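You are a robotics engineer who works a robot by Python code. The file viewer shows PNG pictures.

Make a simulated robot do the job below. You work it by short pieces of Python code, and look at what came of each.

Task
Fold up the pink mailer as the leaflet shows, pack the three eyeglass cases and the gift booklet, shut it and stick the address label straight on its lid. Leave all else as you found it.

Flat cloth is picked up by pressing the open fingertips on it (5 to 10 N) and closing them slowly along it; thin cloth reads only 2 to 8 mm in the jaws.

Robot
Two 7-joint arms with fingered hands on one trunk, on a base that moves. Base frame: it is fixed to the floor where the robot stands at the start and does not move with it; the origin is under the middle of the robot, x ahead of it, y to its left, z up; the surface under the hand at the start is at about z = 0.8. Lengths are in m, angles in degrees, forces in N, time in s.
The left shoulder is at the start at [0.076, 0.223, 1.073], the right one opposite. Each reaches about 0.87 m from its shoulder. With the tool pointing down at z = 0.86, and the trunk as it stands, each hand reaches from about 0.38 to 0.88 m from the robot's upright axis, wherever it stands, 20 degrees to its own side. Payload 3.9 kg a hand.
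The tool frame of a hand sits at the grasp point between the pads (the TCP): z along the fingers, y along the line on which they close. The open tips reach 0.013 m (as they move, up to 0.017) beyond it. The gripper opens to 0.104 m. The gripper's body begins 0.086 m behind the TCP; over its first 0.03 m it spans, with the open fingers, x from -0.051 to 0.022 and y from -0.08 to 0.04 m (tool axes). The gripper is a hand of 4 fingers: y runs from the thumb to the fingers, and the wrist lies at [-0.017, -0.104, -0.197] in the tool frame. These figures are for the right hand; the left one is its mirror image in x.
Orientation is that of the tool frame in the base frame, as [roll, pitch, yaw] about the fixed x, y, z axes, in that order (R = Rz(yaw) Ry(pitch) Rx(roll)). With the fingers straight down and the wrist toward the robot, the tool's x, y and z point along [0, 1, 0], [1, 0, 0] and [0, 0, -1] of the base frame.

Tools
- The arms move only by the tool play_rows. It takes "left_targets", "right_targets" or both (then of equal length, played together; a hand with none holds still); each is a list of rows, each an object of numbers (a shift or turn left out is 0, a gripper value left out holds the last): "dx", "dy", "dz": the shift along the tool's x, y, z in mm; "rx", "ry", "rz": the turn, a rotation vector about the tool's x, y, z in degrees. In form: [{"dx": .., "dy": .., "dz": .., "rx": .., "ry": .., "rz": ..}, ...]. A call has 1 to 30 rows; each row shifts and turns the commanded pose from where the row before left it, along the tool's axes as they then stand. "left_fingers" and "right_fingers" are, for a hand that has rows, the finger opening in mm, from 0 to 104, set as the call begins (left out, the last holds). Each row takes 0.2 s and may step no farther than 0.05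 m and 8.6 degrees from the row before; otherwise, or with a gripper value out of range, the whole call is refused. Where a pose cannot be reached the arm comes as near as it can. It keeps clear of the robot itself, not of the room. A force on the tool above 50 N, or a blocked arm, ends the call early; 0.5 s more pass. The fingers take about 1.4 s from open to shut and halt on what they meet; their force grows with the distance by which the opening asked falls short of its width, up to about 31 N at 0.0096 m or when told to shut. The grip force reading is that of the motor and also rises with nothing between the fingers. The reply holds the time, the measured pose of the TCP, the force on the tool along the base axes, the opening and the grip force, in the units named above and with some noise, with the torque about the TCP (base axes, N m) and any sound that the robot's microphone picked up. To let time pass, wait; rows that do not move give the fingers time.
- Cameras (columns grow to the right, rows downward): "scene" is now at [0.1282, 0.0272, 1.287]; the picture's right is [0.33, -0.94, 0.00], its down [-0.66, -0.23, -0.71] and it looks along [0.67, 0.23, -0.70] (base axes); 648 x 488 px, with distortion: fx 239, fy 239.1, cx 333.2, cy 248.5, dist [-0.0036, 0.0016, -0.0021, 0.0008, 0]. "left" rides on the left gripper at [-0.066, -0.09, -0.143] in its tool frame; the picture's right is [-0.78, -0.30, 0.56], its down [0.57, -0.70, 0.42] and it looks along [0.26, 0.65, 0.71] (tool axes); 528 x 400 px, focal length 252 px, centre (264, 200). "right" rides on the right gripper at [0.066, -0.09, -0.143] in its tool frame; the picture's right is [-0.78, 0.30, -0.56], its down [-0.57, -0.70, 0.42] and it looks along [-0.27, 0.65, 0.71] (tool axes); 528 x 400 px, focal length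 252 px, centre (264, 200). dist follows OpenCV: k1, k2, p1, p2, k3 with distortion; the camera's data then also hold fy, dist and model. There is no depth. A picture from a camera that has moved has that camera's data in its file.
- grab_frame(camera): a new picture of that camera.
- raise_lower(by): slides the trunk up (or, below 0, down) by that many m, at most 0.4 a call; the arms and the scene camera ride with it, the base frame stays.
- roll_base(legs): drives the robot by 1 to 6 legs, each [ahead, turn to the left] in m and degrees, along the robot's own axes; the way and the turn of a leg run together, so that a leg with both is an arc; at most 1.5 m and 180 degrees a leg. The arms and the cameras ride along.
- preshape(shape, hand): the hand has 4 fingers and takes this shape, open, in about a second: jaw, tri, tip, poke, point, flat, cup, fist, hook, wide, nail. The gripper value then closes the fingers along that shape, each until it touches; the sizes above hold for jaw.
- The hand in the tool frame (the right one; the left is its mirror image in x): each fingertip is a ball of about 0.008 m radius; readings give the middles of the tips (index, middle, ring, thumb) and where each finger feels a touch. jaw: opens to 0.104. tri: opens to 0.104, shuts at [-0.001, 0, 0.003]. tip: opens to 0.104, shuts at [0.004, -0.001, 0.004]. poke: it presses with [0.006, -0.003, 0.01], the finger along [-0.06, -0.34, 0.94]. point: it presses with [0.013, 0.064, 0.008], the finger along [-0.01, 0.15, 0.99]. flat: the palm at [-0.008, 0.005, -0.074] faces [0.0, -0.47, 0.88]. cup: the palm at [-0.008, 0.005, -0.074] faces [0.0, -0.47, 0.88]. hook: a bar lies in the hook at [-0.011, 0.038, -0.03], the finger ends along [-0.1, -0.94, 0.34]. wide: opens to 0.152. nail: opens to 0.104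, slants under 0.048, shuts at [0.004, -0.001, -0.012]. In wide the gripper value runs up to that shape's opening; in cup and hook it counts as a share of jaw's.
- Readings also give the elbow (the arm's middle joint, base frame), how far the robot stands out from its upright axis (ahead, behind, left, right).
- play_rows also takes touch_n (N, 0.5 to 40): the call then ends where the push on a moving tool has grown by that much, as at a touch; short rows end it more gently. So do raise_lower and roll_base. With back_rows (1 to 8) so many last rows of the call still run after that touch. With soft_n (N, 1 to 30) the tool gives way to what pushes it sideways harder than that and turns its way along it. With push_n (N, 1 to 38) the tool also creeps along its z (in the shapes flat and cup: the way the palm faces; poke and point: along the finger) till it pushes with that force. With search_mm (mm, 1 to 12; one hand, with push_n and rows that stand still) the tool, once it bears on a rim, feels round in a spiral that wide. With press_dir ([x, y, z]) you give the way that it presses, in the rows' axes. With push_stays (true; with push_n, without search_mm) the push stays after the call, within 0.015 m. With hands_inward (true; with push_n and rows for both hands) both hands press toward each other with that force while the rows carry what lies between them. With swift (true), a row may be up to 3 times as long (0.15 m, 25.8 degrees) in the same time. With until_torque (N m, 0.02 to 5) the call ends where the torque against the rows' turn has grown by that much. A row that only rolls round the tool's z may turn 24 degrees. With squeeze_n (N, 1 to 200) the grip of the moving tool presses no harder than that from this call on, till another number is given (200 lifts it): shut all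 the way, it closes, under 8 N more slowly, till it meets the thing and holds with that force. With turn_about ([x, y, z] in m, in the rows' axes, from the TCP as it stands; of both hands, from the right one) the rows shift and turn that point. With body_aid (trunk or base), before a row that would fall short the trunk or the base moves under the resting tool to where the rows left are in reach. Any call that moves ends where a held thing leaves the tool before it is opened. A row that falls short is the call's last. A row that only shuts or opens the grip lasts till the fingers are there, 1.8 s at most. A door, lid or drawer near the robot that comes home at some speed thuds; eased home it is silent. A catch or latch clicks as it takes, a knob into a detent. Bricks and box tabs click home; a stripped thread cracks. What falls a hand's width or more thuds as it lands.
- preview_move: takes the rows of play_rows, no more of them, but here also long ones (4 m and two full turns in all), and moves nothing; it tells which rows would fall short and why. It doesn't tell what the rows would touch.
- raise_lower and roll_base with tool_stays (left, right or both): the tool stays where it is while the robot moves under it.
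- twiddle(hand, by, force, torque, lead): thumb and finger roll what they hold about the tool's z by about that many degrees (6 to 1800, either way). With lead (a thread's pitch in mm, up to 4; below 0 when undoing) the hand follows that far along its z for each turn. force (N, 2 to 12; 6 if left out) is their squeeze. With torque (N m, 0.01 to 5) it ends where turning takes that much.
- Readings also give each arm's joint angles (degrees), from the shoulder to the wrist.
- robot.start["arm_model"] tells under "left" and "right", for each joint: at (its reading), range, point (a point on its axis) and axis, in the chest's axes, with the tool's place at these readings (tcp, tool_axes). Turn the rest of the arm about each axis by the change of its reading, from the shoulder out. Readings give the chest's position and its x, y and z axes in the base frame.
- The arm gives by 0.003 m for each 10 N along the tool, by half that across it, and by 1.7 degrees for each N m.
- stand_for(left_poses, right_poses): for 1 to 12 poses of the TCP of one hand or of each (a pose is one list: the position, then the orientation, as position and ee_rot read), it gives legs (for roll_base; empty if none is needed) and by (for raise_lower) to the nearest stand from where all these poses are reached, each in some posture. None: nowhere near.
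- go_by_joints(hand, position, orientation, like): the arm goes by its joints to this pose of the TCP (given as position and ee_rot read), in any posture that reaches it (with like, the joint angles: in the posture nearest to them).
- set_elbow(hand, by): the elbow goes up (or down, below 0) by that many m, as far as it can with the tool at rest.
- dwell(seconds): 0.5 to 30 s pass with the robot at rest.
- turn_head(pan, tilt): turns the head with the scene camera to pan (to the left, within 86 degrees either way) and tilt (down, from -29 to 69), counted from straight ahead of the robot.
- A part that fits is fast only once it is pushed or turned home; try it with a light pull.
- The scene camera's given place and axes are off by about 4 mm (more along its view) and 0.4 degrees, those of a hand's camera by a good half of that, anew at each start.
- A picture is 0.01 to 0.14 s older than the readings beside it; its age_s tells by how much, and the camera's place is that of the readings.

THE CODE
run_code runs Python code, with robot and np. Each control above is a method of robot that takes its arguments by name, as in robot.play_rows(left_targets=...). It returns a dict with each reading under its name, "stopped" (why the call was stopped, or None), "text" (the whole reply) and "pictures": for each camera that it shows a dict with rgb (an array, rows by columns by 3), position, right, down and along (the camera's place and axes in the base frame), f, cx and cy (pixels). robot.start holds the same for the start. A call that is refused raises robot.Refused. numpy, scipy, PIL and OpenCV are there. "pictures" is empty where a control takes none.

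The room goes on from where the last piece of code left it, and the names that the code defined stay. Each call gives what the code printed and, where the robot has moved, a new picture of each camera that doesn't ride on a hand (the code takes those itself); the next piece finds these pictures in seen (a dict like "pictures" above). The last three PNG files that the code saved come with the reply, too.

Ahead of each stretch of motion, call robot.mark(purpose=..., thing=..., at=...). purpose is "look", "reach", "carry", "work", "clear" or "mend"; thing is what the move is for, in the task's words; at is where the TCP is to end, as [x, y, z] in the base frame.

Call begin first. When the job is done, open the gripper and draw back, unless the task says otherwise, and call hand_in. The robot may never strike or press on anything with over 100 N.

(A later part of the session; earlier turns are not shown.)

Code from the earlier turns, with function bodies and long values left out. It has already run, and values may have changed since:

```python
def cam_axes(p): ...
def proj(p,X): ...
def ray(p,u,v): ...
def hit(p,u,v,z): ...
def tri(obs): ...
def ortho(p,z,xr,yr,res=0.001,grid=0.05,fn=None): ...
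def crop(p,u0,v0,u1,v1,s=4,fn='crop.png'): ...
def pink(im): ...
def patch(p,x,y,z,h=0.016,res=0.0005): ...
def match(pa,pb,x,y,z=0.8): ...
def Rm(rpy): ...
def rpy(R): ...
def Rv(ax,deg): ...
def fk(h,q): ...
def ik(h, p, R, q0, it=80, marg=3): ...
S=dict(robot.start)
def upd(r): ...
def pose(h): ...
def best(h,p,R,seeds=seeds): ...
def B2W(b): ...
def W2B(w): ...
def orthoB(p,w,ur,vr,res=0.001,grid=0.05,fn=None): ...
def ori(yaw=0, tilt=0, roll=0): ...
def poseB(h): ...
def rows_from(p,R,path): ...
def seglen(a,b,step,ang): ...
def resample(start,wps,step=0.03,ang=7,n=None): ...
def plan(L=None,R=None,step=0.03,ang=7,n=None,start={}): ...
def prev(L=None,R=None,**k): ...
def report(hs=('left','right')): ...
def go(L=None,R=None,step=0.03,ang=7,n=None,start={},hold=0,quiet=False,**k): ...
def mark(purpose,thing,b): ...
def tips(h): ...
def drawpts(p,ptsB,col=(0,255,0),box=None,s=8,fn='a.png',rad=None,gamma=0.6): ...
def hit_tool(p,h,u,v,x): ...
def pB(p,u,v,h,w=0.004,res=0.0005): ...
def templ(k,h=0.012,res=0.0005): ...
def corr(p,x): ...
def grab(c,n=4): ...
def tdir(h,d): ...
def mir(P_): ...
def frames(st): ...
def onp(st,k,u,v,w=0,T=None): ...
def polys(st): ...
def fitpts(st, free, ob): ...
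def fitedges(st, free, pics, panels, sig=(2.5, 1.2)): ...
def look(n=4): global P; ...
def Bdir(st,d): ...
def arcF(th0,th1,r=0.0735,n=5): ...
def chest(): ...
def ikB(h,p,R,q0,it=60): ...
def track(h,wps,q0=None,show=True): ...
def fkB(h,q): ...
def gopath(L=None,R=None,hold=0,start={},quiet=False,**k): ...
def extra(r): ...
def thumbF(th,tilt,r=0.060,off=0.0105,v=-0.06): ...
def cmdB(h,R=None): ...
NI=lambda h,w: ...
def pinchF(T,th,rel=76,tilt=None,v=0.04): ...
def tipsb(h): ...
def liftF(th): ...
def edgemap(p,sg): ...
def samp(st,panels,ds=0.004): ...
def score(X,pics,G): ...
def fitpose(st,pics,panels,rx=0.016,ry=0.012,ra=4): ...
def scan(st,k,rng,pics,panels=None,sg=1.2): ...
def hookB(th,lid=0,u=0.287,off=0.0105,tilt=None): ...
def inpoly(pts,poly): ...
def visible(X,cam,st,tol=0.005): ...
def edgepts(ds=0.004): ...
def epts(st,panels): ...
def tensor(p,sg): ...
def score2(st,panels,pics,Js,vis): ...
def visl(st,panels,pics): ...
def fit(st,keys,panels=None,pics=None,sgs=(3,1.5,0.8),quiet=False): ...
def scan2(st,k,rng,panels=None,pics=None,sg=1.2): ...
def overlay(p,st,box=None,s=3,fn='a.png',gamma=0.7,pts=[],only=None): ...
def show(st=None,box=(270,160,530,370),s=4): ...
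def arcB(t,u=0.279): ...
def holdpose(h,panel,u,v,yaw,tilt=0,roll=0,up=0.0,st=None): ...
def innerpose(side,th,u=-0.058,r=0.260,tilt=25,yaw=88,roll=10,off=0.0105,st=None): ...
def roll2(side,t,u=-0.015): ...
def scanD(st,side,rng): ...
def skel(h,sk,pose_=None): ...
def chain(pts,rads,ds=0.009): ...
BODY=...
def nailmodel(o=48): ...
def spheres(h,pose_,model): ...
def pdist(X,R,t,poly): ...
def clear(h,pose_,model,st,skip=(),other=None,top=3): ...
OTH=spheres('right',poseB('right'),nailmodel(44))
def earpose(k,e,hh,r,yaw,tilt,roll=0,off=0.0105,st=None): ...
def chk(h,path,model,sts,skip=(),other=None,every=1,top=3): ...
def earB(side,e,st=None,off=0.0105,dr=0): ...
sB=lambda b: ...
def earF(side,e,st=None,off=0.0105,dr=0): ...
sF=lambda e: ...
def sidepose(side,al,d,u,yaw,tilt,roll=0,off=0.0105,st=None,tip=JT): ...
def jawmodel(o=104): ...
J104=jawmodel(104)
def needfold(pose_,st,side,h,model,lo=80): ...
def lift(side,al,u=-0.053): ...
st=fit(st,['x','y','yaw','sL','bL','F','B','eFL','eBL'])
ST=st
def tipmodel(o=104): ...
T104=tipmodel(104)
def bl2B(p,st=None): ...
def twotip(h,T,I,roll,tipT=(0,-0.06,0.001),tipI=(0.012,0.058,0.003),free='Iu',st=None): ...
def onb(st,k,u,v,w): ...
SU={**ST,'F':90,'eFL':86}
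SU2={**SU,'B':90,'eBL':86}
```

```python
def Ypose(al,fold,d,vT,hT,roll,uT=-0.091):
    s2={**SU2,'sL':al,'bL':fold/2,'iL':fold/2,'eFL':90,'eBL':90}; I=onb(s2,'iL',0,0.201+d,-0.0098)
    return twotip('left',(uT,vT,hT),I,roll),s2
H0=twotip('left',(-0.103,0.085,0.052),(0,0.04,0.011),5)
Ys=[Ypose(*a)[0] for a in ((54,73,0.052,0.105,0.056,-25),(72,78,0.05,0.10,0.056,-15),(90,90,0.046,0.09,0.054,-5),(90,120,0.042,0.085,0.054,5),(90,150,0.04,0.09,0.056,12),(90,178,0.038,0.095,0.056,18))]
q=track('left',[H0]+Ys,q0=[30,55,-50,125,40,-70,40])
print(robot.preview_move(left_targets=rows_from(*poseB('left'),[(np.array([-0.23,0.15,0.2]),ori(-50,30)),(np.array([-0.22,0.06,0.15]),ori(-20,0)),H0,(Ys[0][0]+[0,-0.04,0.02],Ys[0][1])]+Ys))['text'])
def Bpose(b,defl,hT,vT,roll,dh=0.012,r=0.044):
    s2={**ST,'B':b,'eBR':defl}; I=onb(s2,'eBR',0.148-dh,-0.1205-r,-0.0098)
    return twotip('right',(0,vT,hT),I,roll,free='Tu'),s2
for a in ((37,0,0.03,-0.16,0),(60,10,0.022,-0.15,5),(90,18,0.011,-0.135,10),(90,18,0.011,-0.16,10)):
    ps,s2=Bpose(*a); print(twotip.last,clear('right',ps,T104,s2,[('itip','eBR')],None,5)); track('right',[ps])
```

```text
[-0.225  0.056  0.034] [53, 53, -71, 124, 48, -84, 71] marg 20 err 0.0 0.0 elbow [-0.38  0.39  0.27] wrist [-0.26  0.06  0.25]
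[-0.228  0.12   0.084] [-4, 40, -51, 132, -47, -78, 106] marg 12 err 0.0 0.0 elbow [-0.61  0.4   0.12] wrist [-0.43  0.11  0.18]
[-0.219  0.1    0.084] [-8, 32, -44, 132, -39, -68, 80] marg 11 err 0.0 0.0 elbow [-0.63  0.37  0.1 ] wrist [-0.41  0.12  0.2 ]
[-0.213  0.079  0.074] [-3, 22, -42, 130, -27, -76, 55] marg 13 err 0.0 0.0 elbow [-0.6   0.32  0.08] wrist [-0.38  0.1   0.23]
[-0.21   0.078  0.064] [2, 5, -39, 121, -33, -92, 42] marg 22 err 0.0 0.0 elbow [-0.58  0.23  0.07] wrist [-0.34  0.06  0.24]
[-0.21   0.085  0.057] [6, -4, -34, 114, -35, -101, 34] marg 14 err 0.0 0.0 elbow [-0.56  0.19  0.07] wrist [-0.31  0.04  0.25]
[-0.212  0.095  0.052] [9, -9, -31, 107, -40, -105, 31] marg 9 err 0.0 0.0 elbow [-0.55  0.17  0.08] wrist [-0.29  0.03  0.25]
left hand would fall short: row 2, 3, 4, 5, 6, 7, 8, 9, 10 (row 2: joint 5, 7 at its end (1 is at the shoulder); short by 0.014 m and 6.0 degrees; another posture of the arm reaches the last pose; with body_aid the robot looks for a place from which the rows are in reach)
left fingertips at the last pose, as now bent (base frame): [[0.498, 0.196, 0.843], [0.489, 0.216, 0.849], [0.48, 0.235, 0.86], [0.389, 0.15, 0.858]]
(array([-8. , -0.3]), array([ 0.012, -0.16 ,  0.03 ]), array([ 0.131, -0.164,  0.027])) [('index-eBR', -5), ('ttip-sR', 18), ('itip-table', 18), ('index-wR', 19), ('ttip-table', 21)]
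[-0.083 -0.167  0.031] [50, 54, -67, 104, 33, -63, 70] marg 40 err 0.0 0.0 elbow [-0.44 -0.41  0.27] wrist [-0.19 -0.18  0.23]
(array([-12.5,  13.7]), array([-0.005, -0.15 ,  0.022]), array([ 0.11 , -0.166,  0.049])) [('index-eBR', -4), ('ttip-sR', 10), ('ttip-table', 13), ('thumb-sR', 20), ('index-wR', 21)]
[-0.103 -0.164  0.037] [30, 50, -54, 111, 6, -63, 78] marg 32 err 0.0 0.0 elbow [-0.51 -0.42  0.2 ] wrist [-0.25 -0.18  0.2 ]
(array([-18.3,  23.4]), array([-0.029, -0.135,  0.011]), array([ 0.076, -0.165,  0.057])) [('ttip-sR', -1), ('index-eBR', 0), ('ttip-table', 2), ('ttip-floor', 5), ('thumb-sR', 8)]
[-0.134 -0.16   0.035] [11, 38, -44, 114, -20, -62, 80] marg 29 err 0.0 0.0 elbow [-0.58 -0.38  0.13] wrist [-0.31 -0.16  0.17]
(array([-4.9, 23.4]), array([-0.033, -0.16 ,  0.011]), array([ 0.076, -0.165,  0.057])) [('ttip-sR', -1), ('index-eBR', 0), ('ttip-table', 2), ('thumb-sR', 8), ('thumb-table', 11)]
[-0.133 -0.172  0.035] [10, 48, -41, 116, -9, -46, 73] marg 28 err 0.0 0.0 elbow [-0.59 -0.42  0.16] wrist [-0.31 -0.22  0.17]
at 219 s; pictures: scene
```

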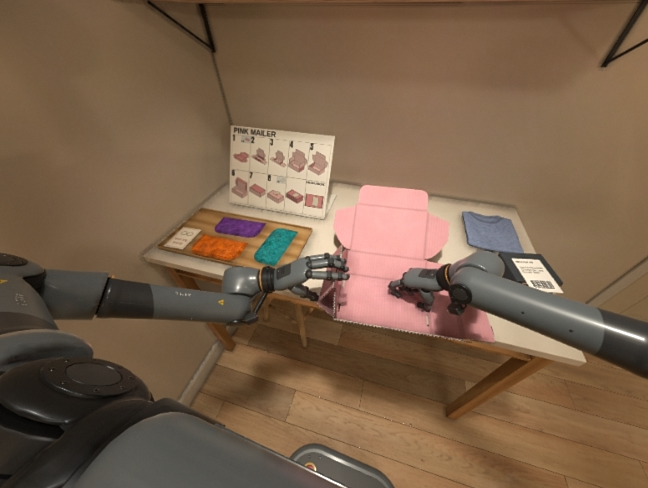

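```python
JM=(-0.011,0.0595,0.004); JR=(-0.035,0.0595,0.0); JI=(0.012,0.059,0.003)
def sY(al,fold): return {**SU2,'sL':al,'bL':fold/2,'iL':fold/2,'eFL':np.interp(al,[54,90],[86,90]),'eBL':np.interp(al,[54,90],[86,90])}
def Ypose(al,fold,d,tip,vT,hT,roll,uT=-0.091,off=0.0098):
    s2=sY(al,fold); I=onb(s2,'iL',0,0.201+d,-off)
    return twotip('left',(uT,vT,hT),I,roll,tipI=tip),s2
H0=twotip('left',(-0.104,0.095,0.050),(0,0.04,0.011),0,tipI=JM); print(twotip.last,clear('left',H0,J104,SU,[],OTH,8))
YA=[(54,73,0.062,JI,0.103,0.056,-42),(63,75,0.062,JI,0.103,0.056,-34),(74,79,0.062,JI,0.103,0.056,-20),(84,85,0.062,JI,0.103,0.056,-8),(90,95,0.022,JR,0.103,0.056,0),(90,110,0.03,JR,0.103,0.056,0),(90,128,0.036,JR,0.103,0.056,0),(90,145,0.038,JR,0.103,0.054,3)]
Ys=[]
for a in YA:
    ps,s2=Ypose(*a); Ys.append(ps); print(a[:2],twotip.last,clear('left',ps,J104,s2,[],None,7))
q=track('left',[H0]+Ys,q0=[30,55,-50,125,40,-70,40])
EI=(0.012,0.0497,-0.011)
def Bpose(b,defl,hT,vT,roll,r=0.044,back=0):
    s2={**ST,'B':b,'eBR':defl}; I=onb(s2,'eBR',0.148,-0.1205-r,0)+[back,0,0]
    return twotip('right',(0,vT,hT),I,roll,tipI=EI,free='Tu'),s2
for a in ((37,0,0.028,-0.165,0),(50,6,0.026,-0.16,3),(65,12,0.022,-0.15,6),(90,18,0.011,-0.14,10)):
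    ps,s2=Bpose(*a); print(twotip.last,clear('right',ps,T104,s2,[],spheres('left',H0,J104),6)); track('right',[ps])
for ps in Ys[::2]+[Ys[-1]]: print([c for c in clear('left',ps,J104,SU2,[],spheres('right',Bpose(90,18,0.011,-0.14,10)[0],T104),200) if 'hand' in c[0]][:2])
```

```text
(array([-34.5, -17.6]), array([-0.104,  0.095,  0.05 ]), array([-0.005,  0.04 ,  0.011])) [('thumb-F', -1), ('mtip-floor', 0), ('itip-floor', 0), ('mtip-table', 3), ('itip-table', 3), ('rtip-floor', 4), ('rtip-table', 7), ('index-floor', 9)]
(54, 73) (array([-3.7, 41.2]), array([-0.091,  0.103,  0.056]), array([0.002, 0.14 , 0.121])) [('itip-iL', 0), ('ttip-F', 1), ('mtip-iL', 4), ('thumb-F', 7), ('index-iL', 9), ('ttip-eFL', 11), ('thumb-eFL', 11)]
(63, 75) (array([-7.9, 37.1]), array([-0.091,  0.103,  0.056]), array([0.008, 0.119, 0.121])) [('itip-iL', 0), ('ttip-F', 1), ('mtip-iL', 3), ('thumb-F', 6), ('index-iL', 9), ('rtip-iL', 9), ('thumb-eFL', 11)]
(74, 79) (array([-10. ,  30.1]), array([-0.091,  0.103,  0.056]), array([0.013, 0.093, 0.115])) [('itip-iL', 0), ('ttip-F', 1), ('mtip-iL', 2), ('thumb-F', 5), ('rtip-iL', 9), ('index-iL', 9), ('thumb-eFL', 10)]
(84, 85) (array([-13.7,  22.9]), array([-0.091,  0.103,  0.056]), array([0.015, 0.071, 0.102])) [('itip-iL', 0), ('mtip-iL', 1), ('ttip-F', 1), ('thumb-F', 5), ('rtip-iL', 5), ('thumb-iL', 9), ('index-iL', 10)]
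(90, 95) (array([-18.9,  15.4]), array([-0.091,  0.103,  0.056]), array([0.029, 0.099, 0.089])) [('mtip-iL', -2), ('rtip-iL', 0), ('itip-iL', 0), ('ttip-F', 1), ('thumb-F', 4), ('thumb-iL', 7), ('middle-iL', 9)]
(90, 110) (array([-23.1,  11.1]), array([-0.091,  0.103,  0.056]), array([0.03 , 0.089, 0.08 ])) [('rtip-iL', 0), ('ttip-F', 1), ('thumb-F', 3), ('mtip-iL', 4), ('thumb-iL', 7), ('thumb-bL', 10), ('ring-iL', 10)]
(90, 128) (array([-24.7,   4.6]), array([-0.091,  0.103,  0.056]), array([0.032, 0.085, 0.067])) [('rtip-iL', 0), ('thumb-F', 1), ('ttip-F', 1), ('thumb-iL', 6), ('thumb-bL', 8), ('ring-iL', 9), ('ttip-iL', 9)]
(90, 145) (array([-23.1,  -0.8]), array([-0.091,  0.103,  0.054]), array([0.033, 0.088, 0.055])) [('thumb-F', -1), ('rtip-iL', 0), ('ttip-F', 1), ('thumb-iL', 6), ('ttip-iL', 6), ('ring-iL', 7), ('thumb-bL', 8)]
[-0.232  0.05   0.033] [46, 54, -64, 125, 48, -77, 53] marg 18 err 0.0 0.0 elbow [-0.4   0.41  0.25] wrist [-0.26  0.08  0.25]
[-0.227  0.116  0.086] [-27, 30, -30, 126, -67, -31, 123] marg 18 err 0.0 0.0 elbow [-0.72  0.36  0.12] wrist [-0.44  0.17  0.13]
[-0.223  0.106  0.087] [-23, 32, -32, 130, -48, -33, 100] marg 14 err 0.0 0.0 elbow [-0.7   0.37  0.12] wrist [-0.42  0.18  0.15]
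[-0.218  0.094  0.085] [-12, 41, -39, 134, -31, -49, 81] marg 9 err 0.0 0.0 elbow [-0.64  0.41  0.13] wrist [-0.4   0.16  0.19]
[-0.216  0.083  0.08 ] [-2, 41, -42, 136, -18, -63, 64] marg 8 err 0.0 0.0 elbow [-0.59  0.4   0.12] wrist [-0.38  0.14  0.22]
[-0.215  0.074  0.073] [4, 37, -43, 134, -8, -73, 49] marg 9 err 0.0 0.0 elbow [-0.56  0.38  0.12] wrist [-0.36  0.13  0.23]
[-0.215  0.07   0.068] [6, 35, -40, 134, 0, -75, 42] marg 10 err 0.0 0.0 elbow [-0.55  0.37  0.11] wrist [-0.34  0.13  0.24]
[-0.214  0.068  0.062] [11, 35, -39, 132, 8, -81, 41] marg 11 err 0.0 0.0 elbow [-0.53  0.37  0.12] wrist [-0.32  0.12  0.25]
[-0.213  0.069  0.054] [17, 37, -43, 130, 13, -87, 46] marg 14 err 0.0 0.0 elbow [-0.5   0.38  0.13] wrist [-0.31  0.11  0.25]
(array([-6. ,  1.3]), array([ 0.024, -0.165,  0.028]), array([ 0.134, -0.164,  0.042])) [('index-eBR', 3), ('itip-eBR', 8), ('index-wR', 12), ('ttip-sR', 16), ('ttip-table', 19), ('itip-table', 20)]
[-0.07  -0.169  0.03 ] [50, 53, -66, 102, 33, -60, 67] marg 42 err 0.0 0.0 elbow [-0.44 -0.41  0.26] wrist [-0.18 -0.18  0.22]
(array([-7.9,  9.5]), array([ 0.014, -0.16 ,  0.026]), array([ 0.12 , -0.164,  0.057])) [('index-eBR', 3), ('itip-eBR', 8), ('index-wR', 13), ('ttip-sR', 14), ('ttip-table', 17), ('middle-eBR', 23)]
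[-0.082 -0.167  0.037] [39, 53, -59, 107, 17, -59, 72] marg 36 err 0.0 0.0 elbow [-0.48 -0.42  0.23] wrist [-0.22 -0.19  0.21]
(array([-11.8,  17.2]), array([-0.   , -0.15 ,  0.022]), array([ 0.1  , -0.164,  0.067])) [('index-eBR', 3), ('itip-eBR', 8), ('ttip-sR', 10), ('ttip-table', 13), ('index-wR', 14), ('thumb-sR', 20)]
[-0.099 -0.164  0.041] [26, 48, -51, 111, 0, -60, 77] marg 32 err 0.0 0.0 elbow [-0.52 -0.41  0.18] wrist [-0.26 -0.18  0.19]
(array([-14.8,  25. ]), array([-0.025, -0.14 ,  0.011]), array([ 0.066, -0.162,  0.069])) [('ttip-sR', -1), ('ttip-table', 2), ('index-eBR', 3), ('itip-eBR', 6), ('thumb-sR', 8), ('ttip-floor', 9)]
[-0.129 -0.161  0.037] [10, 38, -42, 114, -20, -57, 78] marg 30 err 0.0 0.0 elbow [-0.58 -0.38  0.13] wrist [-0.31 -0.17  0.17]
[('ttip-hand', 166), ('thumb-hand', 168)]
[('cam-hand', 154), ('thumb-hand', 163)]
[('cam-hand', 119), ('index-hand', 128)]
[('cam-hand', 113), ('index-hand', 123)]
[('cam-hand', 96), ('palm-hand', 119)]
at 219 s; pictures: none, as the robot has not moved
```

```python
p0,R0=poseB('left'); q0=np.array(S['left_joint angles'],float)
Hin=twotip('left',(-0.138,0.095,0.062),(0,0.04,0.030),0,tipI=JM); print(twotip.last)
Hup=(Hin[0]+[0,0,0.085],ori(-35,0))
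out=(p0+[-0.035,0.035,0.03],R0)
qg=ikB('left',*Hup,np.array([30,55,-50,125,40,-70,40.]))[0]; print(np.round(qg))
qo=ikB('left',*out,q0)[0]; print(np.round(qo))
jp=[fkB('left',qo+(qg-qo)*t)[:2] for t in np.linspace(0,1,15)]
chk('left',jp,J104,ST,(),OTH,every=2)
full=[out]+jp[1:]+[Hin,H0]+Ys
print(robot.preview_move(left_targets=rows_from(p0,R0,full))['text'])
for mid in [(np.array([-0.29,0.15,0.14]),ori(-58,28)),(np.array([-0.31,0.13,0.13]),ori(-50,30)),(np.array([-0.28,0.12,0.17]),ori(-70,15))]:
    path=resample((p0,R0),[out,mid,Hup],0.03,7)
    print(len(path),robot.preview_move(left_targets=rows_from(p0,R0,path+[Hin,H0]+Ys))['text'].split('\n')[0])
```

```text
(array([-33.8, -14.1]), array([-0.138,  0.095,  0.062]), array([-0.036,  0.04 ,  0.03 ]))
[ 28.  54. -43. 141.  36. -83.  46.]
[ 16.  95. -65. 123.  36.  51.  19.]
0 [-0.262  0.163  0.12 ] [('ttip-bL', 31), ('ttip-iL', 31), ('ttip-sL', 32)]
2 [-0.244  0.122  0.096] [('ttip-sL', 0), ('ttip-bL', 2), ('thumb-sL', 2)]
4 [-0.232  0.088  0.081] [('thumb-iL', -13), ('thumb-bL', -2), ('thumb-sL', -2)]
6 [-0.225  0.064  0.073] [('thumb-iL', -16), ('thumb-eFL', -9), ('ttip-eFL', -4)]
8 [-0.222  0.05   0.074] [('thumb-iL', 1), ('thumb-eFL', 1), ('ttip-eFL', 9)]
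10 [-0.225  0.045  0.082] [('thumb-iL', 11), ('thumb-eFL', 13), ('ttip-eFL', 14)]
12 [-0.232  0.05   0.097] [('ttip-eFL', 18), ('thumb-iL', 18), ('ttip-F', 19)]
14 [-0.244  0.063  0.117] [('thumb-iL', 33), ('ttip-iL', 34), ('ttip-eFL', 41)]
every row is in reach
left fingertips at the last pose, as now bent (base frame): [[0.504, 0.135, 0.852], [0.507, 0.158, 0.852], [0.509, 0.182, 0.857], [0.386, 0.157, 0.856]]
12 left hand would fall short: row 13, 14, 15, 16, 17, 18, 19, 20, 21, 22 (row 13: joint 5, 7 at its end (1 is at the shoulder); short by 0.031 m and 6.0 degrees; another posture of the arm reaches the last pose; with body_aid the robot looks for a place from which the rows are in reach)
12 left hand would fall short: row 13, 14, 15, 16, 17, 18, 19, 20, 21, 22 (row 13: joint 5, 7 at its end (1 is at the shoulder); short by 0.031 m and 6.0 degrees; another posture of the arm reaches the last pose; with body_aid the robot looks for a place from which the rows are in reach)
14 left hand would fall short: row 15, 16, 17, 18, 19, 20, 21, 22, 23, 24 (row 15: joint 5, 7 at its end (1 is at the shoulder); short by 0.03 m and 6.0 degrees; another posture of the arm reaches the last pose; with body_aid the robot looks for a place from which the rows are in reach)
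at 222 s; pictures: scene
```

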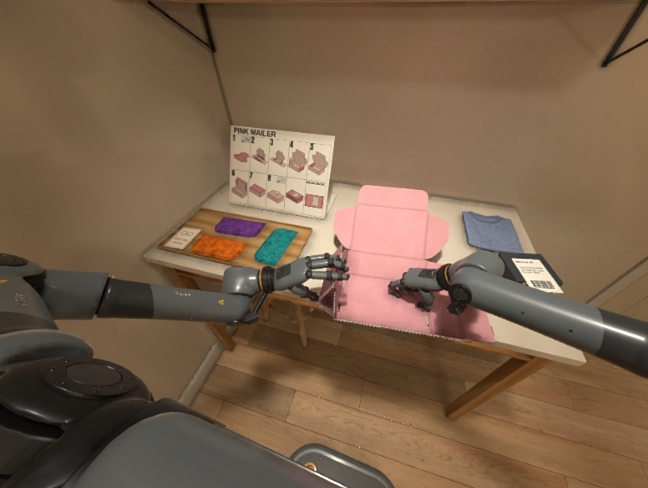

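```python
Hup=(Hin[0]+[0,0,0.075],ori(-33,-4))
out=(p0+[-0.025,0.03,0.035],R0)
qg=ikB('left',*Hup,np.array([30,55,-50,125,40,-70,40.]))[0]; qo=ikB('left',*out,q0)[0]
for bump in (0.055,0.07):
    ts=np.linspace(0,1,14); jp=[(lambda f:(f[0]+np.array([-0.015,0,bump])*np.sin(np.pi*t),f[1]))(fkB('left',qo+(qg-qo)*t)) for t in ts]
    full=[(p0+[-0.008,0.016,0.008],R0)]+jp+resample(Hup,[Hin,H0],0.025,6)
    print(bump,len(full),robot.preview_move(left_targets=rows_from(p0,R0,full+Ys))['text'].split('\n')[0])
    chk('left',full,J104,ST,(),OTH,every=2)
    print(max(np.linalg.norm([r_['rx'],r_['ry'],r_['rz']]) for r_ in rows_from(p0,R0,full)))
```

```text
0.055 20 every row is in reach
0 [-0.235  0.144  0.098] [('mtip-iL', 12), ('itip-iL', 13), ('ttip-sL', 14)]
2 [-0.245  0.136  0.125] [('ttip-iL', 8), ('ttip-bL', 8), ('ttip-sL', 13)]
4 [-0.236  0.098  0.129] [('ttip-iL', -7), ('thumb-iL', -2), ('ttip-eFL', 12)]
6 [-0.233  0.069  0.132] [('thumb-iL', 0), ('ttip-iL', 8), ('ttip-eFL', 10)]
8 [-0.234  0.05   0.132] [('thumb-iL', 9), ('ttip-iL', 19), ('ttip-eFL', 27)]
10 [-0.238  0.042  0.127] [('thumb-iL', 24), ('ttip-iL', 29), ('ttip-eFL', 39)]
12 [-0.244  0.044  0.12 ] [('thumb-iL', 35), ('ttip-iL', 37), ('ttip-F', 41)]
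14 [-0.252  0.056  0.116] [('thumb-iL', 43), ('ttip-iL', 44), ('ttip-F', 44)]
16 [-0.265  0.047  0.079] [('ttip-F', 21), ('thumb-F', 28), ('ttip-eFL', 31)]
18 [-0.252  0.048  0.042] [('thumb-F', -2), ('ttip-F', 4), ('itip-floor', 12)]
19 [-0.232  0.05   0.033] [('ttip-F', -8), ('thumb-F', -1), ('itip-floor', 0)]
5.8074626638960325
0.07 20 every row is in reach
0 [-0.235  0.144  0.098] [('mtip-iL', 12), ('itip-iL', 13), ('ttip-sL', 14)]
2 [-0.245  0.136  0.129] [('ttip-iL', 10), ('ttip-bL', 10), ('ttip-sL', 15)]
4 [-0.236  0.098  0.139] [('ttip-iL', -6), ('thumb-iL', 4), ('ttip-eFL', 15)]
6 [-0.233  0.069  0.146] [('thumb-iL', 0), ('ttip-iL', 1), ('ttip-eFL', 22)]
8 [-0.234  0.05   0.147] [('thumb-iL', 14), ('ttip-iL', 15), ('ttip-eFL', 40)]
10 [-0.238  0.042  0.139] [('ttip-iL', 28), ('thumb-iL', 28), ('ttip-eFL', 49)]
12 [-0.244  0.044  0.127] [('thumb-iL', 37), ('ttip-iL', 37), ('ttip-F', 48)]
14 [-0.252  0.056  0.116] [('thumb-iL', 43), ('ttip-iL', 44), ('ttip-F', 44)]
16 [-0.265  0.047  0.079] [('ttip-F', 21), ('thumb-F', 28), ('ttip-eFL', 31)]
18 [-0.252  0.048  0.042] [('thumb-F', -2), ('ttip-F', 4), ('itip-floor', 12)]
19 [-0.232  0.05   0.033] [('ttip-F', -8), ('thumb-F', -1), ('itip-floor', 0)]
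5.8074626638960325
at 224 s; pictures: scene
```

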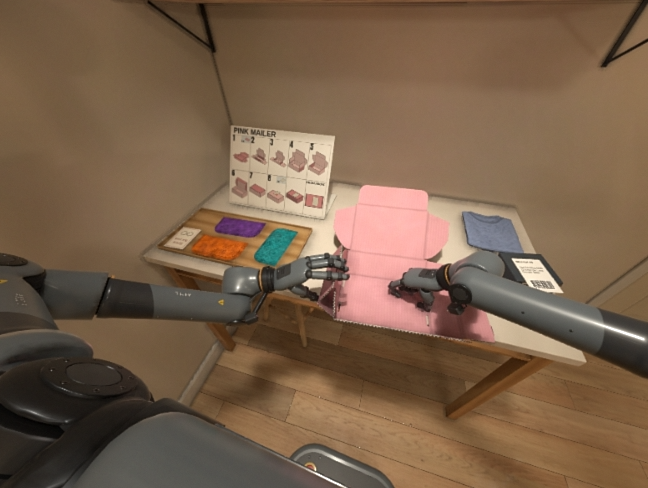

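```python
out=(p0+[-0.04,0.03,0.03],R0); qo=ikB('left',*out,q0)[0]
ts=np.linspace(0,1,13); jp=[(lambda f:(f[0]+np.array([-0.035,0,0.05])*np.sin(np.pi*t)**0.8*(1-0.5*t),f[1]))(fkB('left',qo+(qg-qo)*t)) for t in ts[:-1]]+[Hup]
Hin=twotip('left',(-0.142,0.095,0.062),(0,0.04,0.030),0,tipI=JM)
H0=twotip('left',(-0.104,0.095,0.052),(0,0.04,0.014),0,tipI=JM)
full=[(p0+[-0.014,0.016,0.008],R0)]+jp+resample(Hup,[Hin],0.03,6)
fin=resample(Hin,[H0],0.012,6)
print(len(full),robot.preview_move(left_targets=rows_from(p0,R0,full+fin+Ys))['text'].split('\n')[0])
chk('left',full,J104,ST,(),OTH,every=1)
print(max(np.linalg.norm([r_['rx'],r_['ry'],r_['rz']]) for r_ in rows_from(p0,R0,full)),max(np.linalg.norm([r_['dx'],r_['dy'],r_['dz']]) for r_ in rows_from(p0,R0,full)))
```

```text
17 every row is in reach
0 [-0.241  0.144  0.098] [('mtip-iL', 12), ('itip-iL', 12), ('ttip-sL', 15)]
1 [-0.267  0.158  0.12 ] [('ttip-sL', 28), ('ttip-bL', 28), ('ttip-iL', 28)]
2 [-0.266  0.135  0.122] [('ttip-bL', 16), ('ttip-iL', 16), ('ttip-sL', 16)]
3 [-0.264  0.113  0.121] [('ttip-iL', 13), ('ttip-bL', 14), ('ttip-sL', 14)]
4 [-0.261  0.095  0.118] [('ttip-eFL', 17), ('ttip-iL', 17), ('thumb-iL', 17)]
5 [-0.259  0.079  0.116] [('ttip-eFL', 7), ('ttip-F', 14), ('thumb-eFL', 16)]
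6 [-0.256  0.066  0.113] [('ttip-eFL', 4), ('ttip-F', 10), ('thumb-eFL', 13)]
7 [-0.254  0.055  0.11 ] [('ttip-eFL', 10), ('ttip-F', 11), ('thumb-eFL', 17)]
8 [-0.252  0.048  0.108] [('ttip-F', 14), ('ttip-eFL', 17), ('thumb-iL', 21)]
9 [-0.251  0.044  0.107] [('ttip-F', 17), ('ttip-eFL', 23), ('thumb-iL', 26)]
10 [-0.25   0.042  0.107] [('ttip-F', 22), ('ttip-eFL', 29), ('thumb-iL', 31)]
11 [-0.25   0.044  0.109] [('ttip-F', 29), ('ttip-eFL', 35), ('thumb-iL', 35)]
12 [-0.251  0.049  0.112] [('ttip-F', 36), ('thumb-iL', 39), ('ttip-eFL', 41)]
13 [-0.265  0.047  0.123] [('ttip-F', 54), ('ttip-iL', 57), ('thumb-iL', 58)]
14 [-0.266  0.047  0.098] [('ttip-F', 35), ('ttip-eFL', 43), ('thumb-F', 43)]
15 [-0.268  0.047  0.073] [('ttip-F', 21), ('thumb-F', 26), ('ttip-eFL', 31)]
16 [-0.269  0.047  0.048] [('thumb-F', 16), ('ttip-F', 18), ('itip-floor', 19)]
6.295798089522683 36.81964332357351
at 227 s; pictures: scene
```

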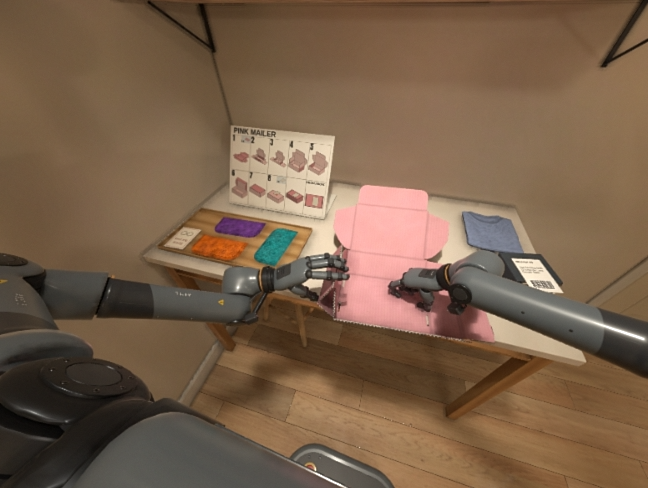

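```python
jp=[(lambda f:(f[0]+np.array([-0.033,0,0.066])*np.sin(np.pi*t)**0.8*(1-0.45*t),f[1]))(fkB('left',qo+(qg-qo)*t)) for t in ts[:-1]]+[Hup]
full=[(p0+[-0.014,0.016,0.008],R0)]+jp+resample(Hup,[Hin],0.03,6)
t=robot.preview_move(left_targets=rows_from(p0,R0,full+fin+Ys))['text'].split('\n')[0]; print(t)
if t.startswith('every'):
    mark('reach','front wall of the mailer',Hin[0])
    r=gopath(L=full,left_fingers=104); print(tipsb('left'))
    look(); st=fit(ST,['x','y','yaw','sL','bL','F','B']); show(st)
```

```text
every row is in reach
  > right_still pressing with: 22
  > right_touch: [[0.0142, 0.0248, -0.0042], -, -, [0.0049, -0.0267, -0.0051]]
left B [-0.269   0.049   0.0483] z [-0.21  0.11 -0.97] F [-0.1 -0.6  0.7] w 0.095 gf 0.1 q [34, 51, -55, 134, 39, -85, 53]
[[-0.0539  0.0228  0.0315]
 [-0.0403  0.0406  0.0301]
 [-0.0257  0.0607  0.035 ]
 [-0.1419  0.098   0.0617]]
{'x': -0.1709, 'y': -0.0068, 'yaw': 5.9, 'sL': 54.5, 'bL': 37.1, 'F': 61.4, 'B': 36.2} score 673.3
at 239 s; pictures: scene, a.png, b.png, c.png
```

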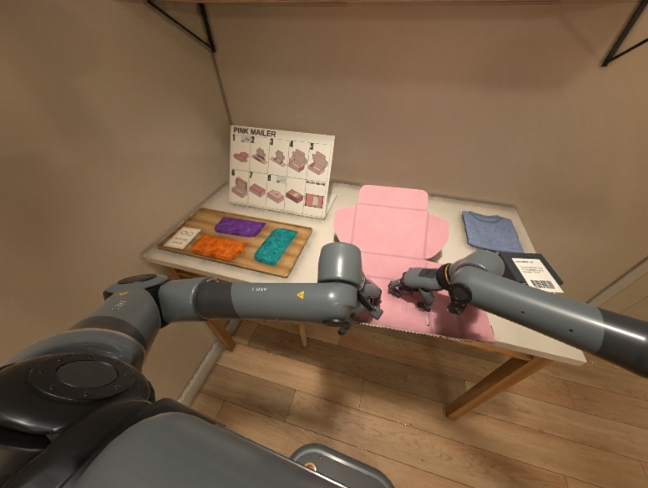

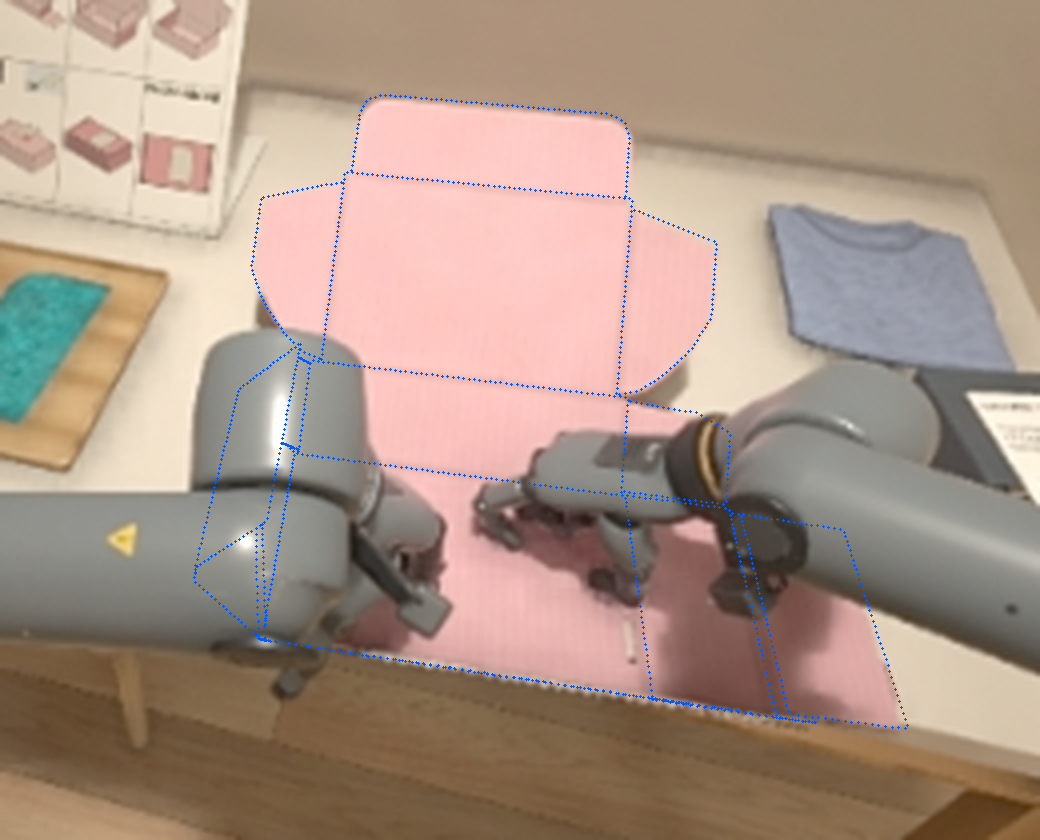

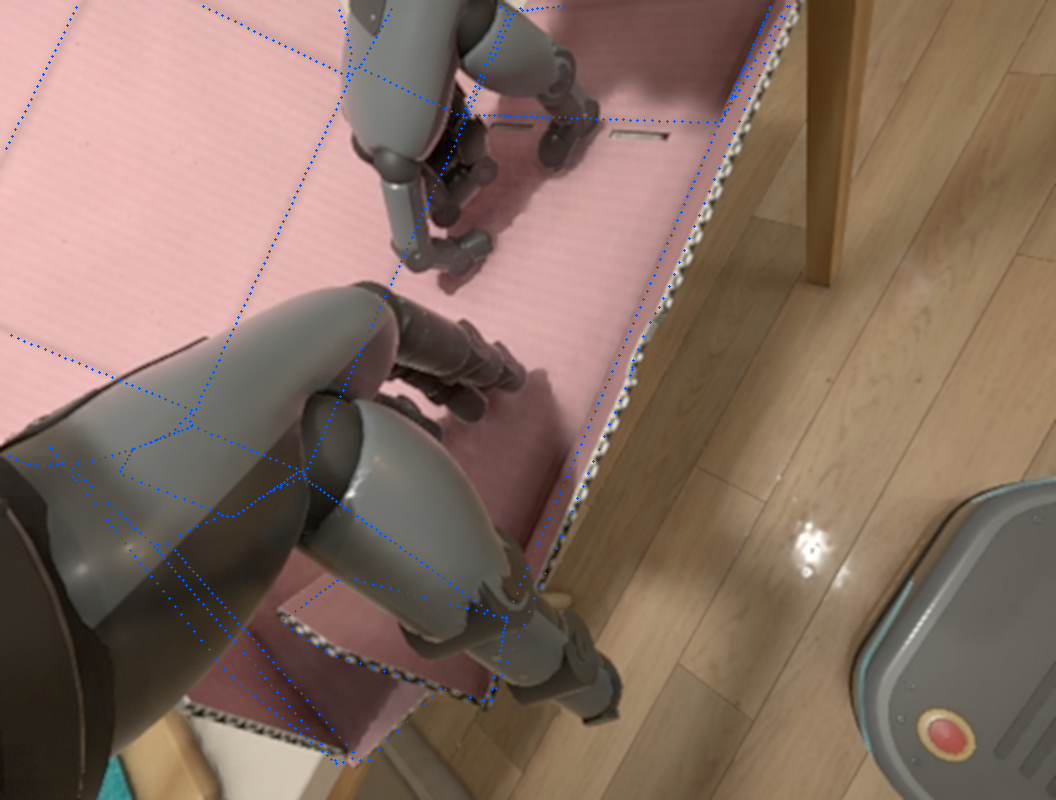

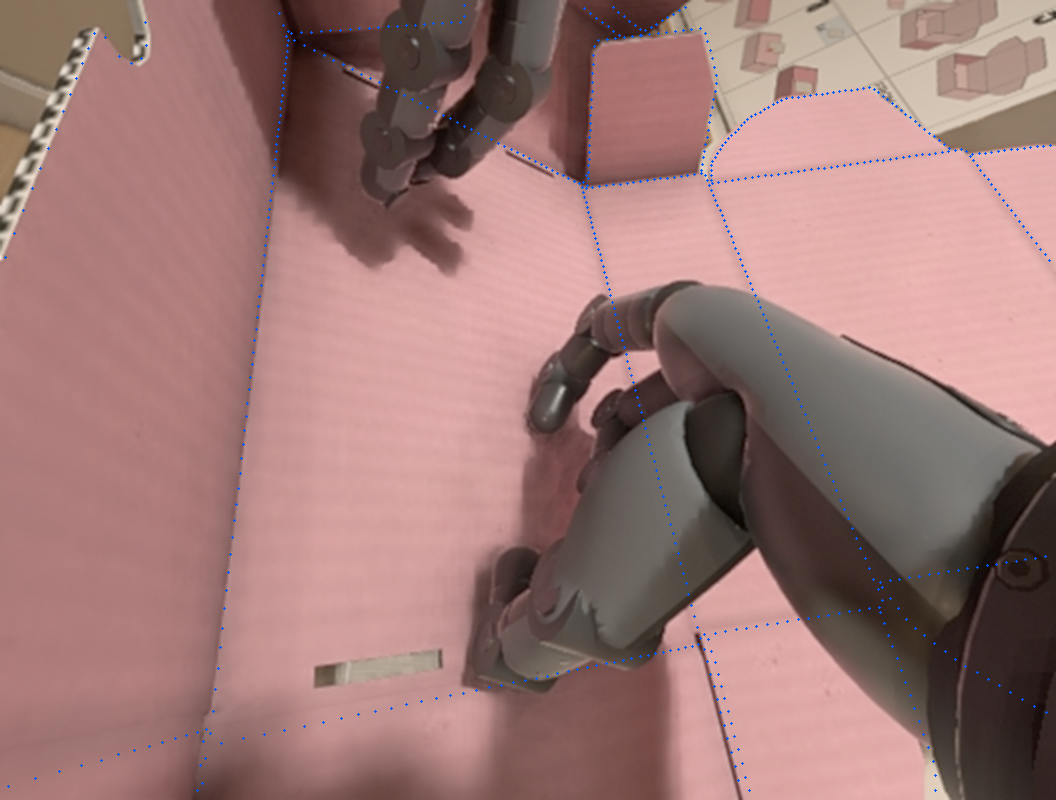

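```python
for i in range(6):
    r=robot.grab_frame(camera='left'); print([r.get(k) for k in ('time','left_grip_width','left_gripper_force','left_fingertips','left_touch')])
print(r['text'][:1500])
```

```text
[None, None, None, None, None]
[None, None, None, None, None]
[None, None, None, None, None]
[None, None, None, None, None]
[None, None, None, None, None]
[None, None, None, None, None]
taken
at 243 s; pictures: none, as the robot has not moved
```

```python
ST.update(x=-0.1703,y=-0.0065,yaw=5.7)
H0=twotip('left',(-0.105,0.095,0.052),(0,0.04,0.0145),0,tipI=JM)
mark('work','front wall of the mailer',H0[0])
r=go(L=[(H0[0]+[0,0,0.006],H0[1]),H0],step=0.011,hold=1); print(S['left_fingertips'])
look(); st=dict(ST); st['F']=scan2(st,'F',np.arange(75,100,1.),['F','eFR']); st['eFL']=86; st=fit(st,['x','y','yaw','sL','bL','F','eFL']); show(st); print(tipsb('left'))
```

```text
> left_touch: [-, -, -, [-0.0002, -0.0533, -0.0145]]
  > right_still pressing with: 22
  > right_touch: [[0.0142, 0.0249, -0.0045], -, -, [0.0061, -0.026, -0.0043]]
left B [-0.2347  0.0484  0.041 ] z [-0.26  0.14 -0.95] F [-3.   0.1 10.7] w 0.1016 gf 0.1 q [38, 48, -55, 125, 45, -85, 49]
[[-0.0122, 0.0584, 0.003], [0.0102, 0.0598, 0.004], [0.035, 0.0593, -0.0009], [-0.0012, -0.0658, -0.0005]]
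F [(78.0, 97.2), (76.0, 81.5), (84.0, 61.8)]
{'x': -0.1698, 'y': -0.0031, 'yaw': 5.1, 'sL': 51.9, 'bL': 34.6, 'F': 78.1, 'eFL': 85.6} score 661.7
[[-0.0202  0.0201  0.0207]
 [-0.0067  0.038   0.0194]
 [ 0.0081  0.0579  0.0243]
 [-0.1111  0.0954  0.061 ]]
at 245 s; pictures: scene, a.png, b.png, c.png
```

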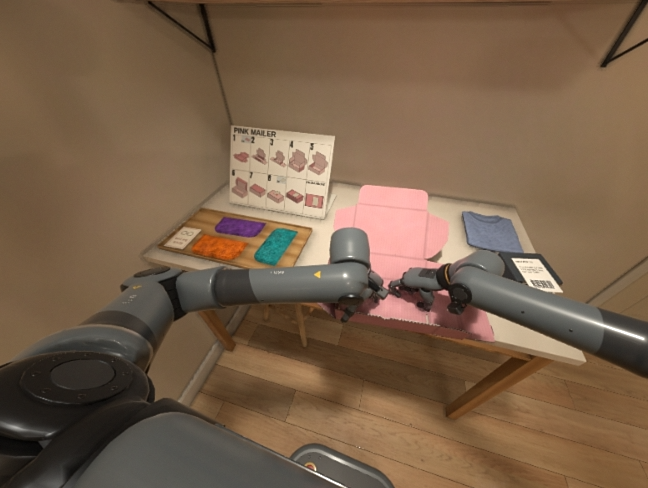

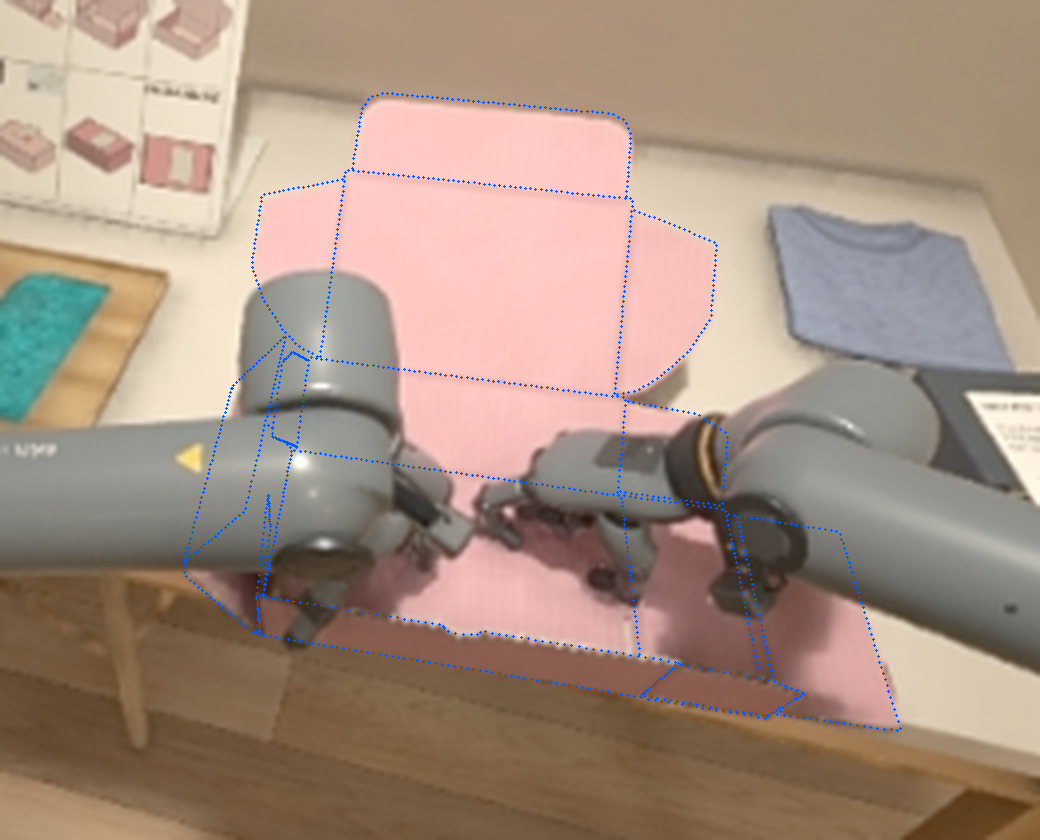

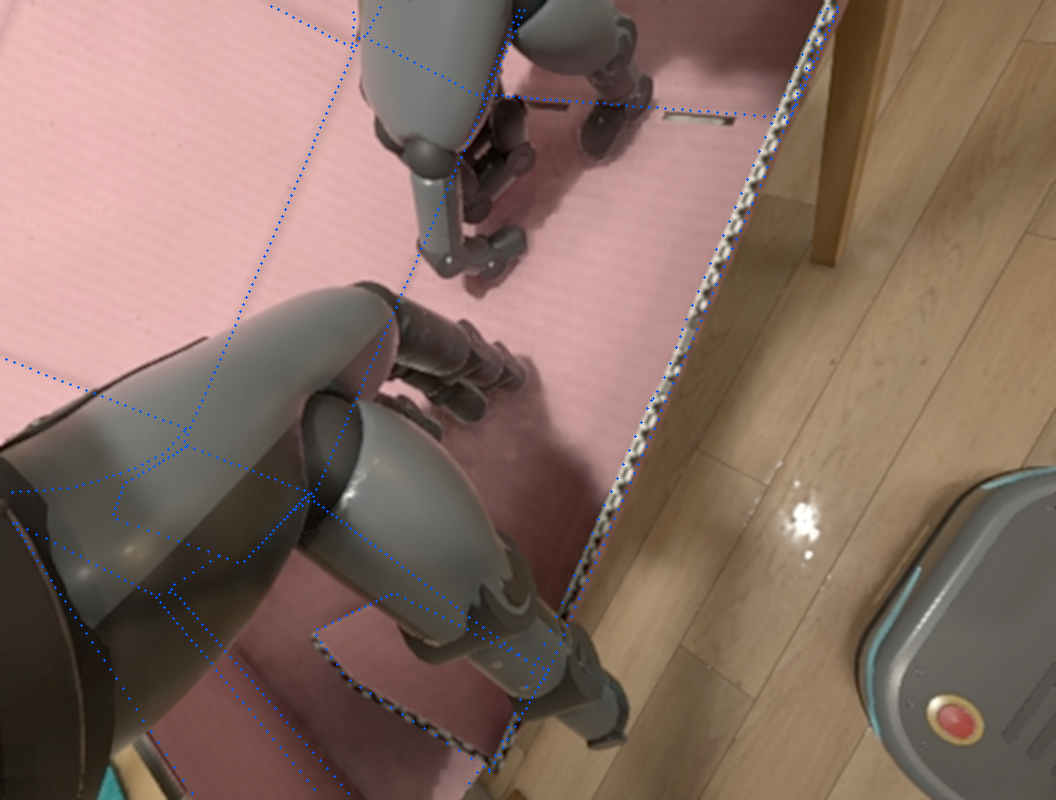

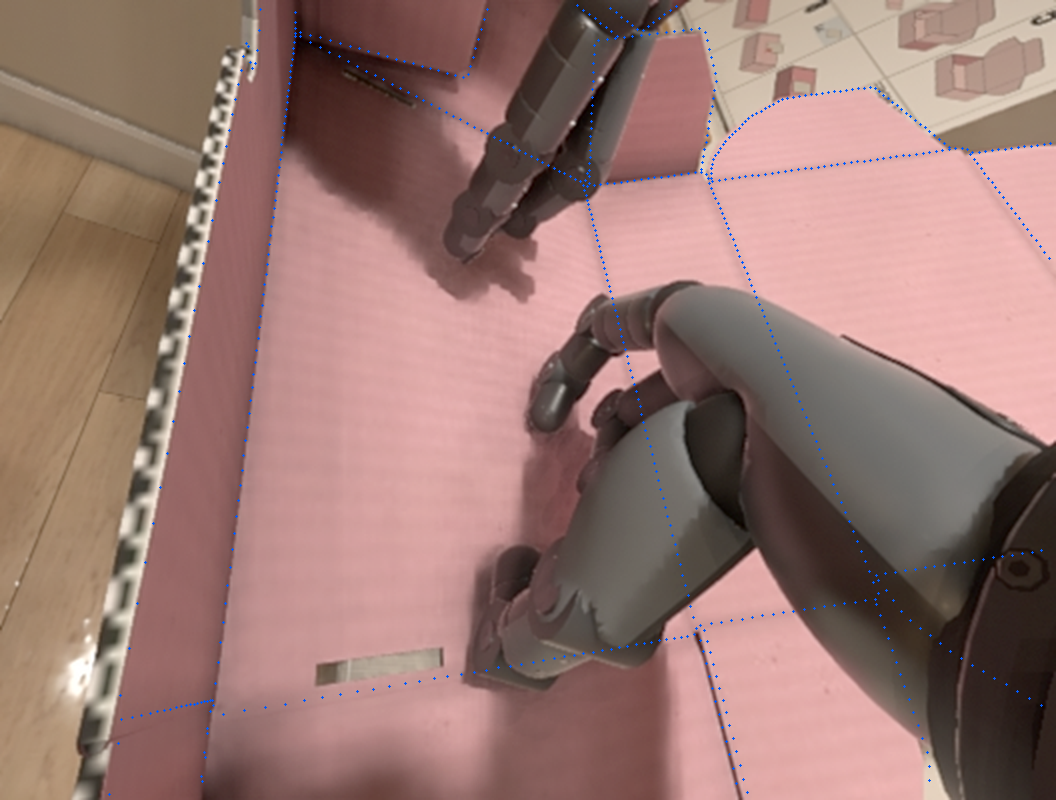

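```python
CT=(0,-0.0515,-0.005)
def Hpose(F,hf,vT=0.095,vf=0.058):
    E=onb({**ST,'F':F},'F',-0.1535,vT,-0.0015); return twotip('left',E,(0,vf,hf),0,tipT=CT,tipI=JM)
seq=[Hpose(79,0.034),Hpose(83,0.025),Hpose(86,0.018),Hpose(87,0.0135)]; print(twotip.last)
chk('left',seq,J104,{**ST,'F':87,'eFL':86},(),OTH,top=6)
print([c for c in clear('left',seq[-1],J104,SU2,[],OTH,200) if 'hand' in c[0] or 'lid' in c[0] or 'wL' in c[0]][:4])
t=robot.preview_move(left_targets=rows_from(*H0,seq))['text'].split('\n')[0]; print(t,[np.round(list(r_.values()),1) for r_ in rows_from(*H0,seq)])
```

```text
(array([-30. , -28.8]), array([-0.085,  0.095,  0.075]), array([0.001, 0.058, 0.014]))
0 [-0.23   0.061  0.054] [('thumb-F', 9), ('ttip-F', 11), ('thumb-eFL', 20), ('ttip-eFL', 20), ('palm-iL', 23), ('itip-floor', 23)]
1 [-0.227  0.062  0.051] [('thumb-F', 4), ('ttip-F', 7), ('mtip-floor', 14), ('itip-floor', 14), ('ttip-eFL', 17), ('mtip-table', 17)]
2 [-0.225  0.062  0.048] [('thumb-F', 1), ('ttip-F', 3), ('mtip-floor', 7), ('itip-floor', 7), ('mtip-table', 10), ('itip-table', 10)]
3 [-0.226  0.062  0.046] [('thumb-F', 0), ('ttip-F', 1), ('itip-floor', 2), ('mtip-floor', 2), ('itip-table', 5), ('mtip-table', 5)]
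[('index-hand', 34), ('ring-lid', 41), ('palm-lid', 48), ('middle-hand', 49)]
every row is in reach [array([ 11.8,  -7.5, -17.3,  -0.8,  -2.2,  -7.3]), array([1.3, 3.3, 2.8, 5.6, 0.4, 1.1]), array([0.9, 2.4, 2.2, 4.4, 0.5, 1.1]), array([-0.1,  0.6,  1.9,  2.8,  0.4,  0.8])]
at 245 s; pictures: scene
```

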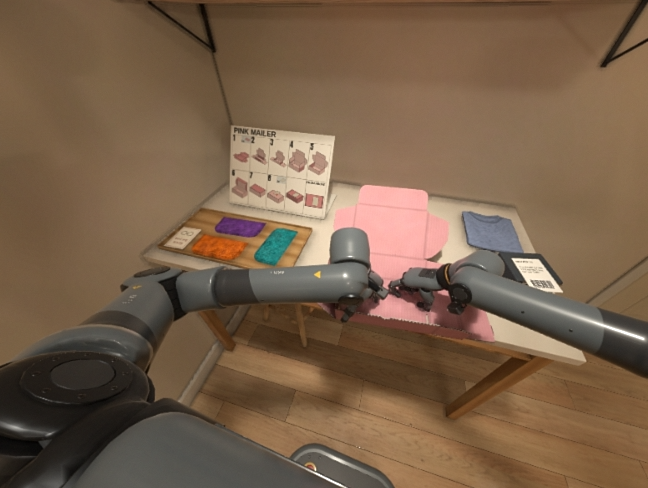

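```python
mark('mend','front wall of the mailer',seq[-1][0])
r=gopath(L=seq,start={'left':H0},hold=2); print(S['left_fingertips'],tipsb('left'))
look(); st=dict(ST); st['F']=scan2(st,'F',np.arange(70,100,1.),['F','eFR']); st['eFL']=86; st=fit(st,['x','y','yaw','sL','bL','F','eFL']); show(st)
```

```text
> left_mean force: [-0.65, -0.15, 0.19]
  > left_touch: [-, -, -, [0.0028, -0.0499, -0.0038]]
  > right_mean force: [-1.03, -1.19, 21.99]
  > right_still pressing with: 22
  > right_touch: [[0.0136, 0.0247, -0.0047], -, -, [0.0063, -0.0263, -0.0047]]
left B [-0.2278  0.0617  0.0478] z [-0.44  0.2  -0.87] F [-0.5  1.3 -0.1] w 0.0899 gf 0.1 q [43, 44, -52, 117, 56, -94, 49]
[[-0.0122, 0.0584, 0.003], [0.0102, 0.0598, 0.004], [0.035, 0.0593, -0.0009], [0.0006, -0.0573, 0.001]] [[-0.0136  0.0383  0.0168]
 [-0.0018  0.0574  0.0152]
 [ 0.0122  0.078   0.0197]
 [-0.094   0.0993  0.0748]]
F [(89.0, 79.8), (86.0, 68.8), (83.0, 56.9)]
{'x': -0.1725, 'y': -0.0034, 'yaw': 4.9, 'sL': 51.6, 'bL': 34.4, 'F': 89.9, 'eFL': 85.6} score 636.9
at 252 s; pictures: scene, a.png, b.png, c.png
```

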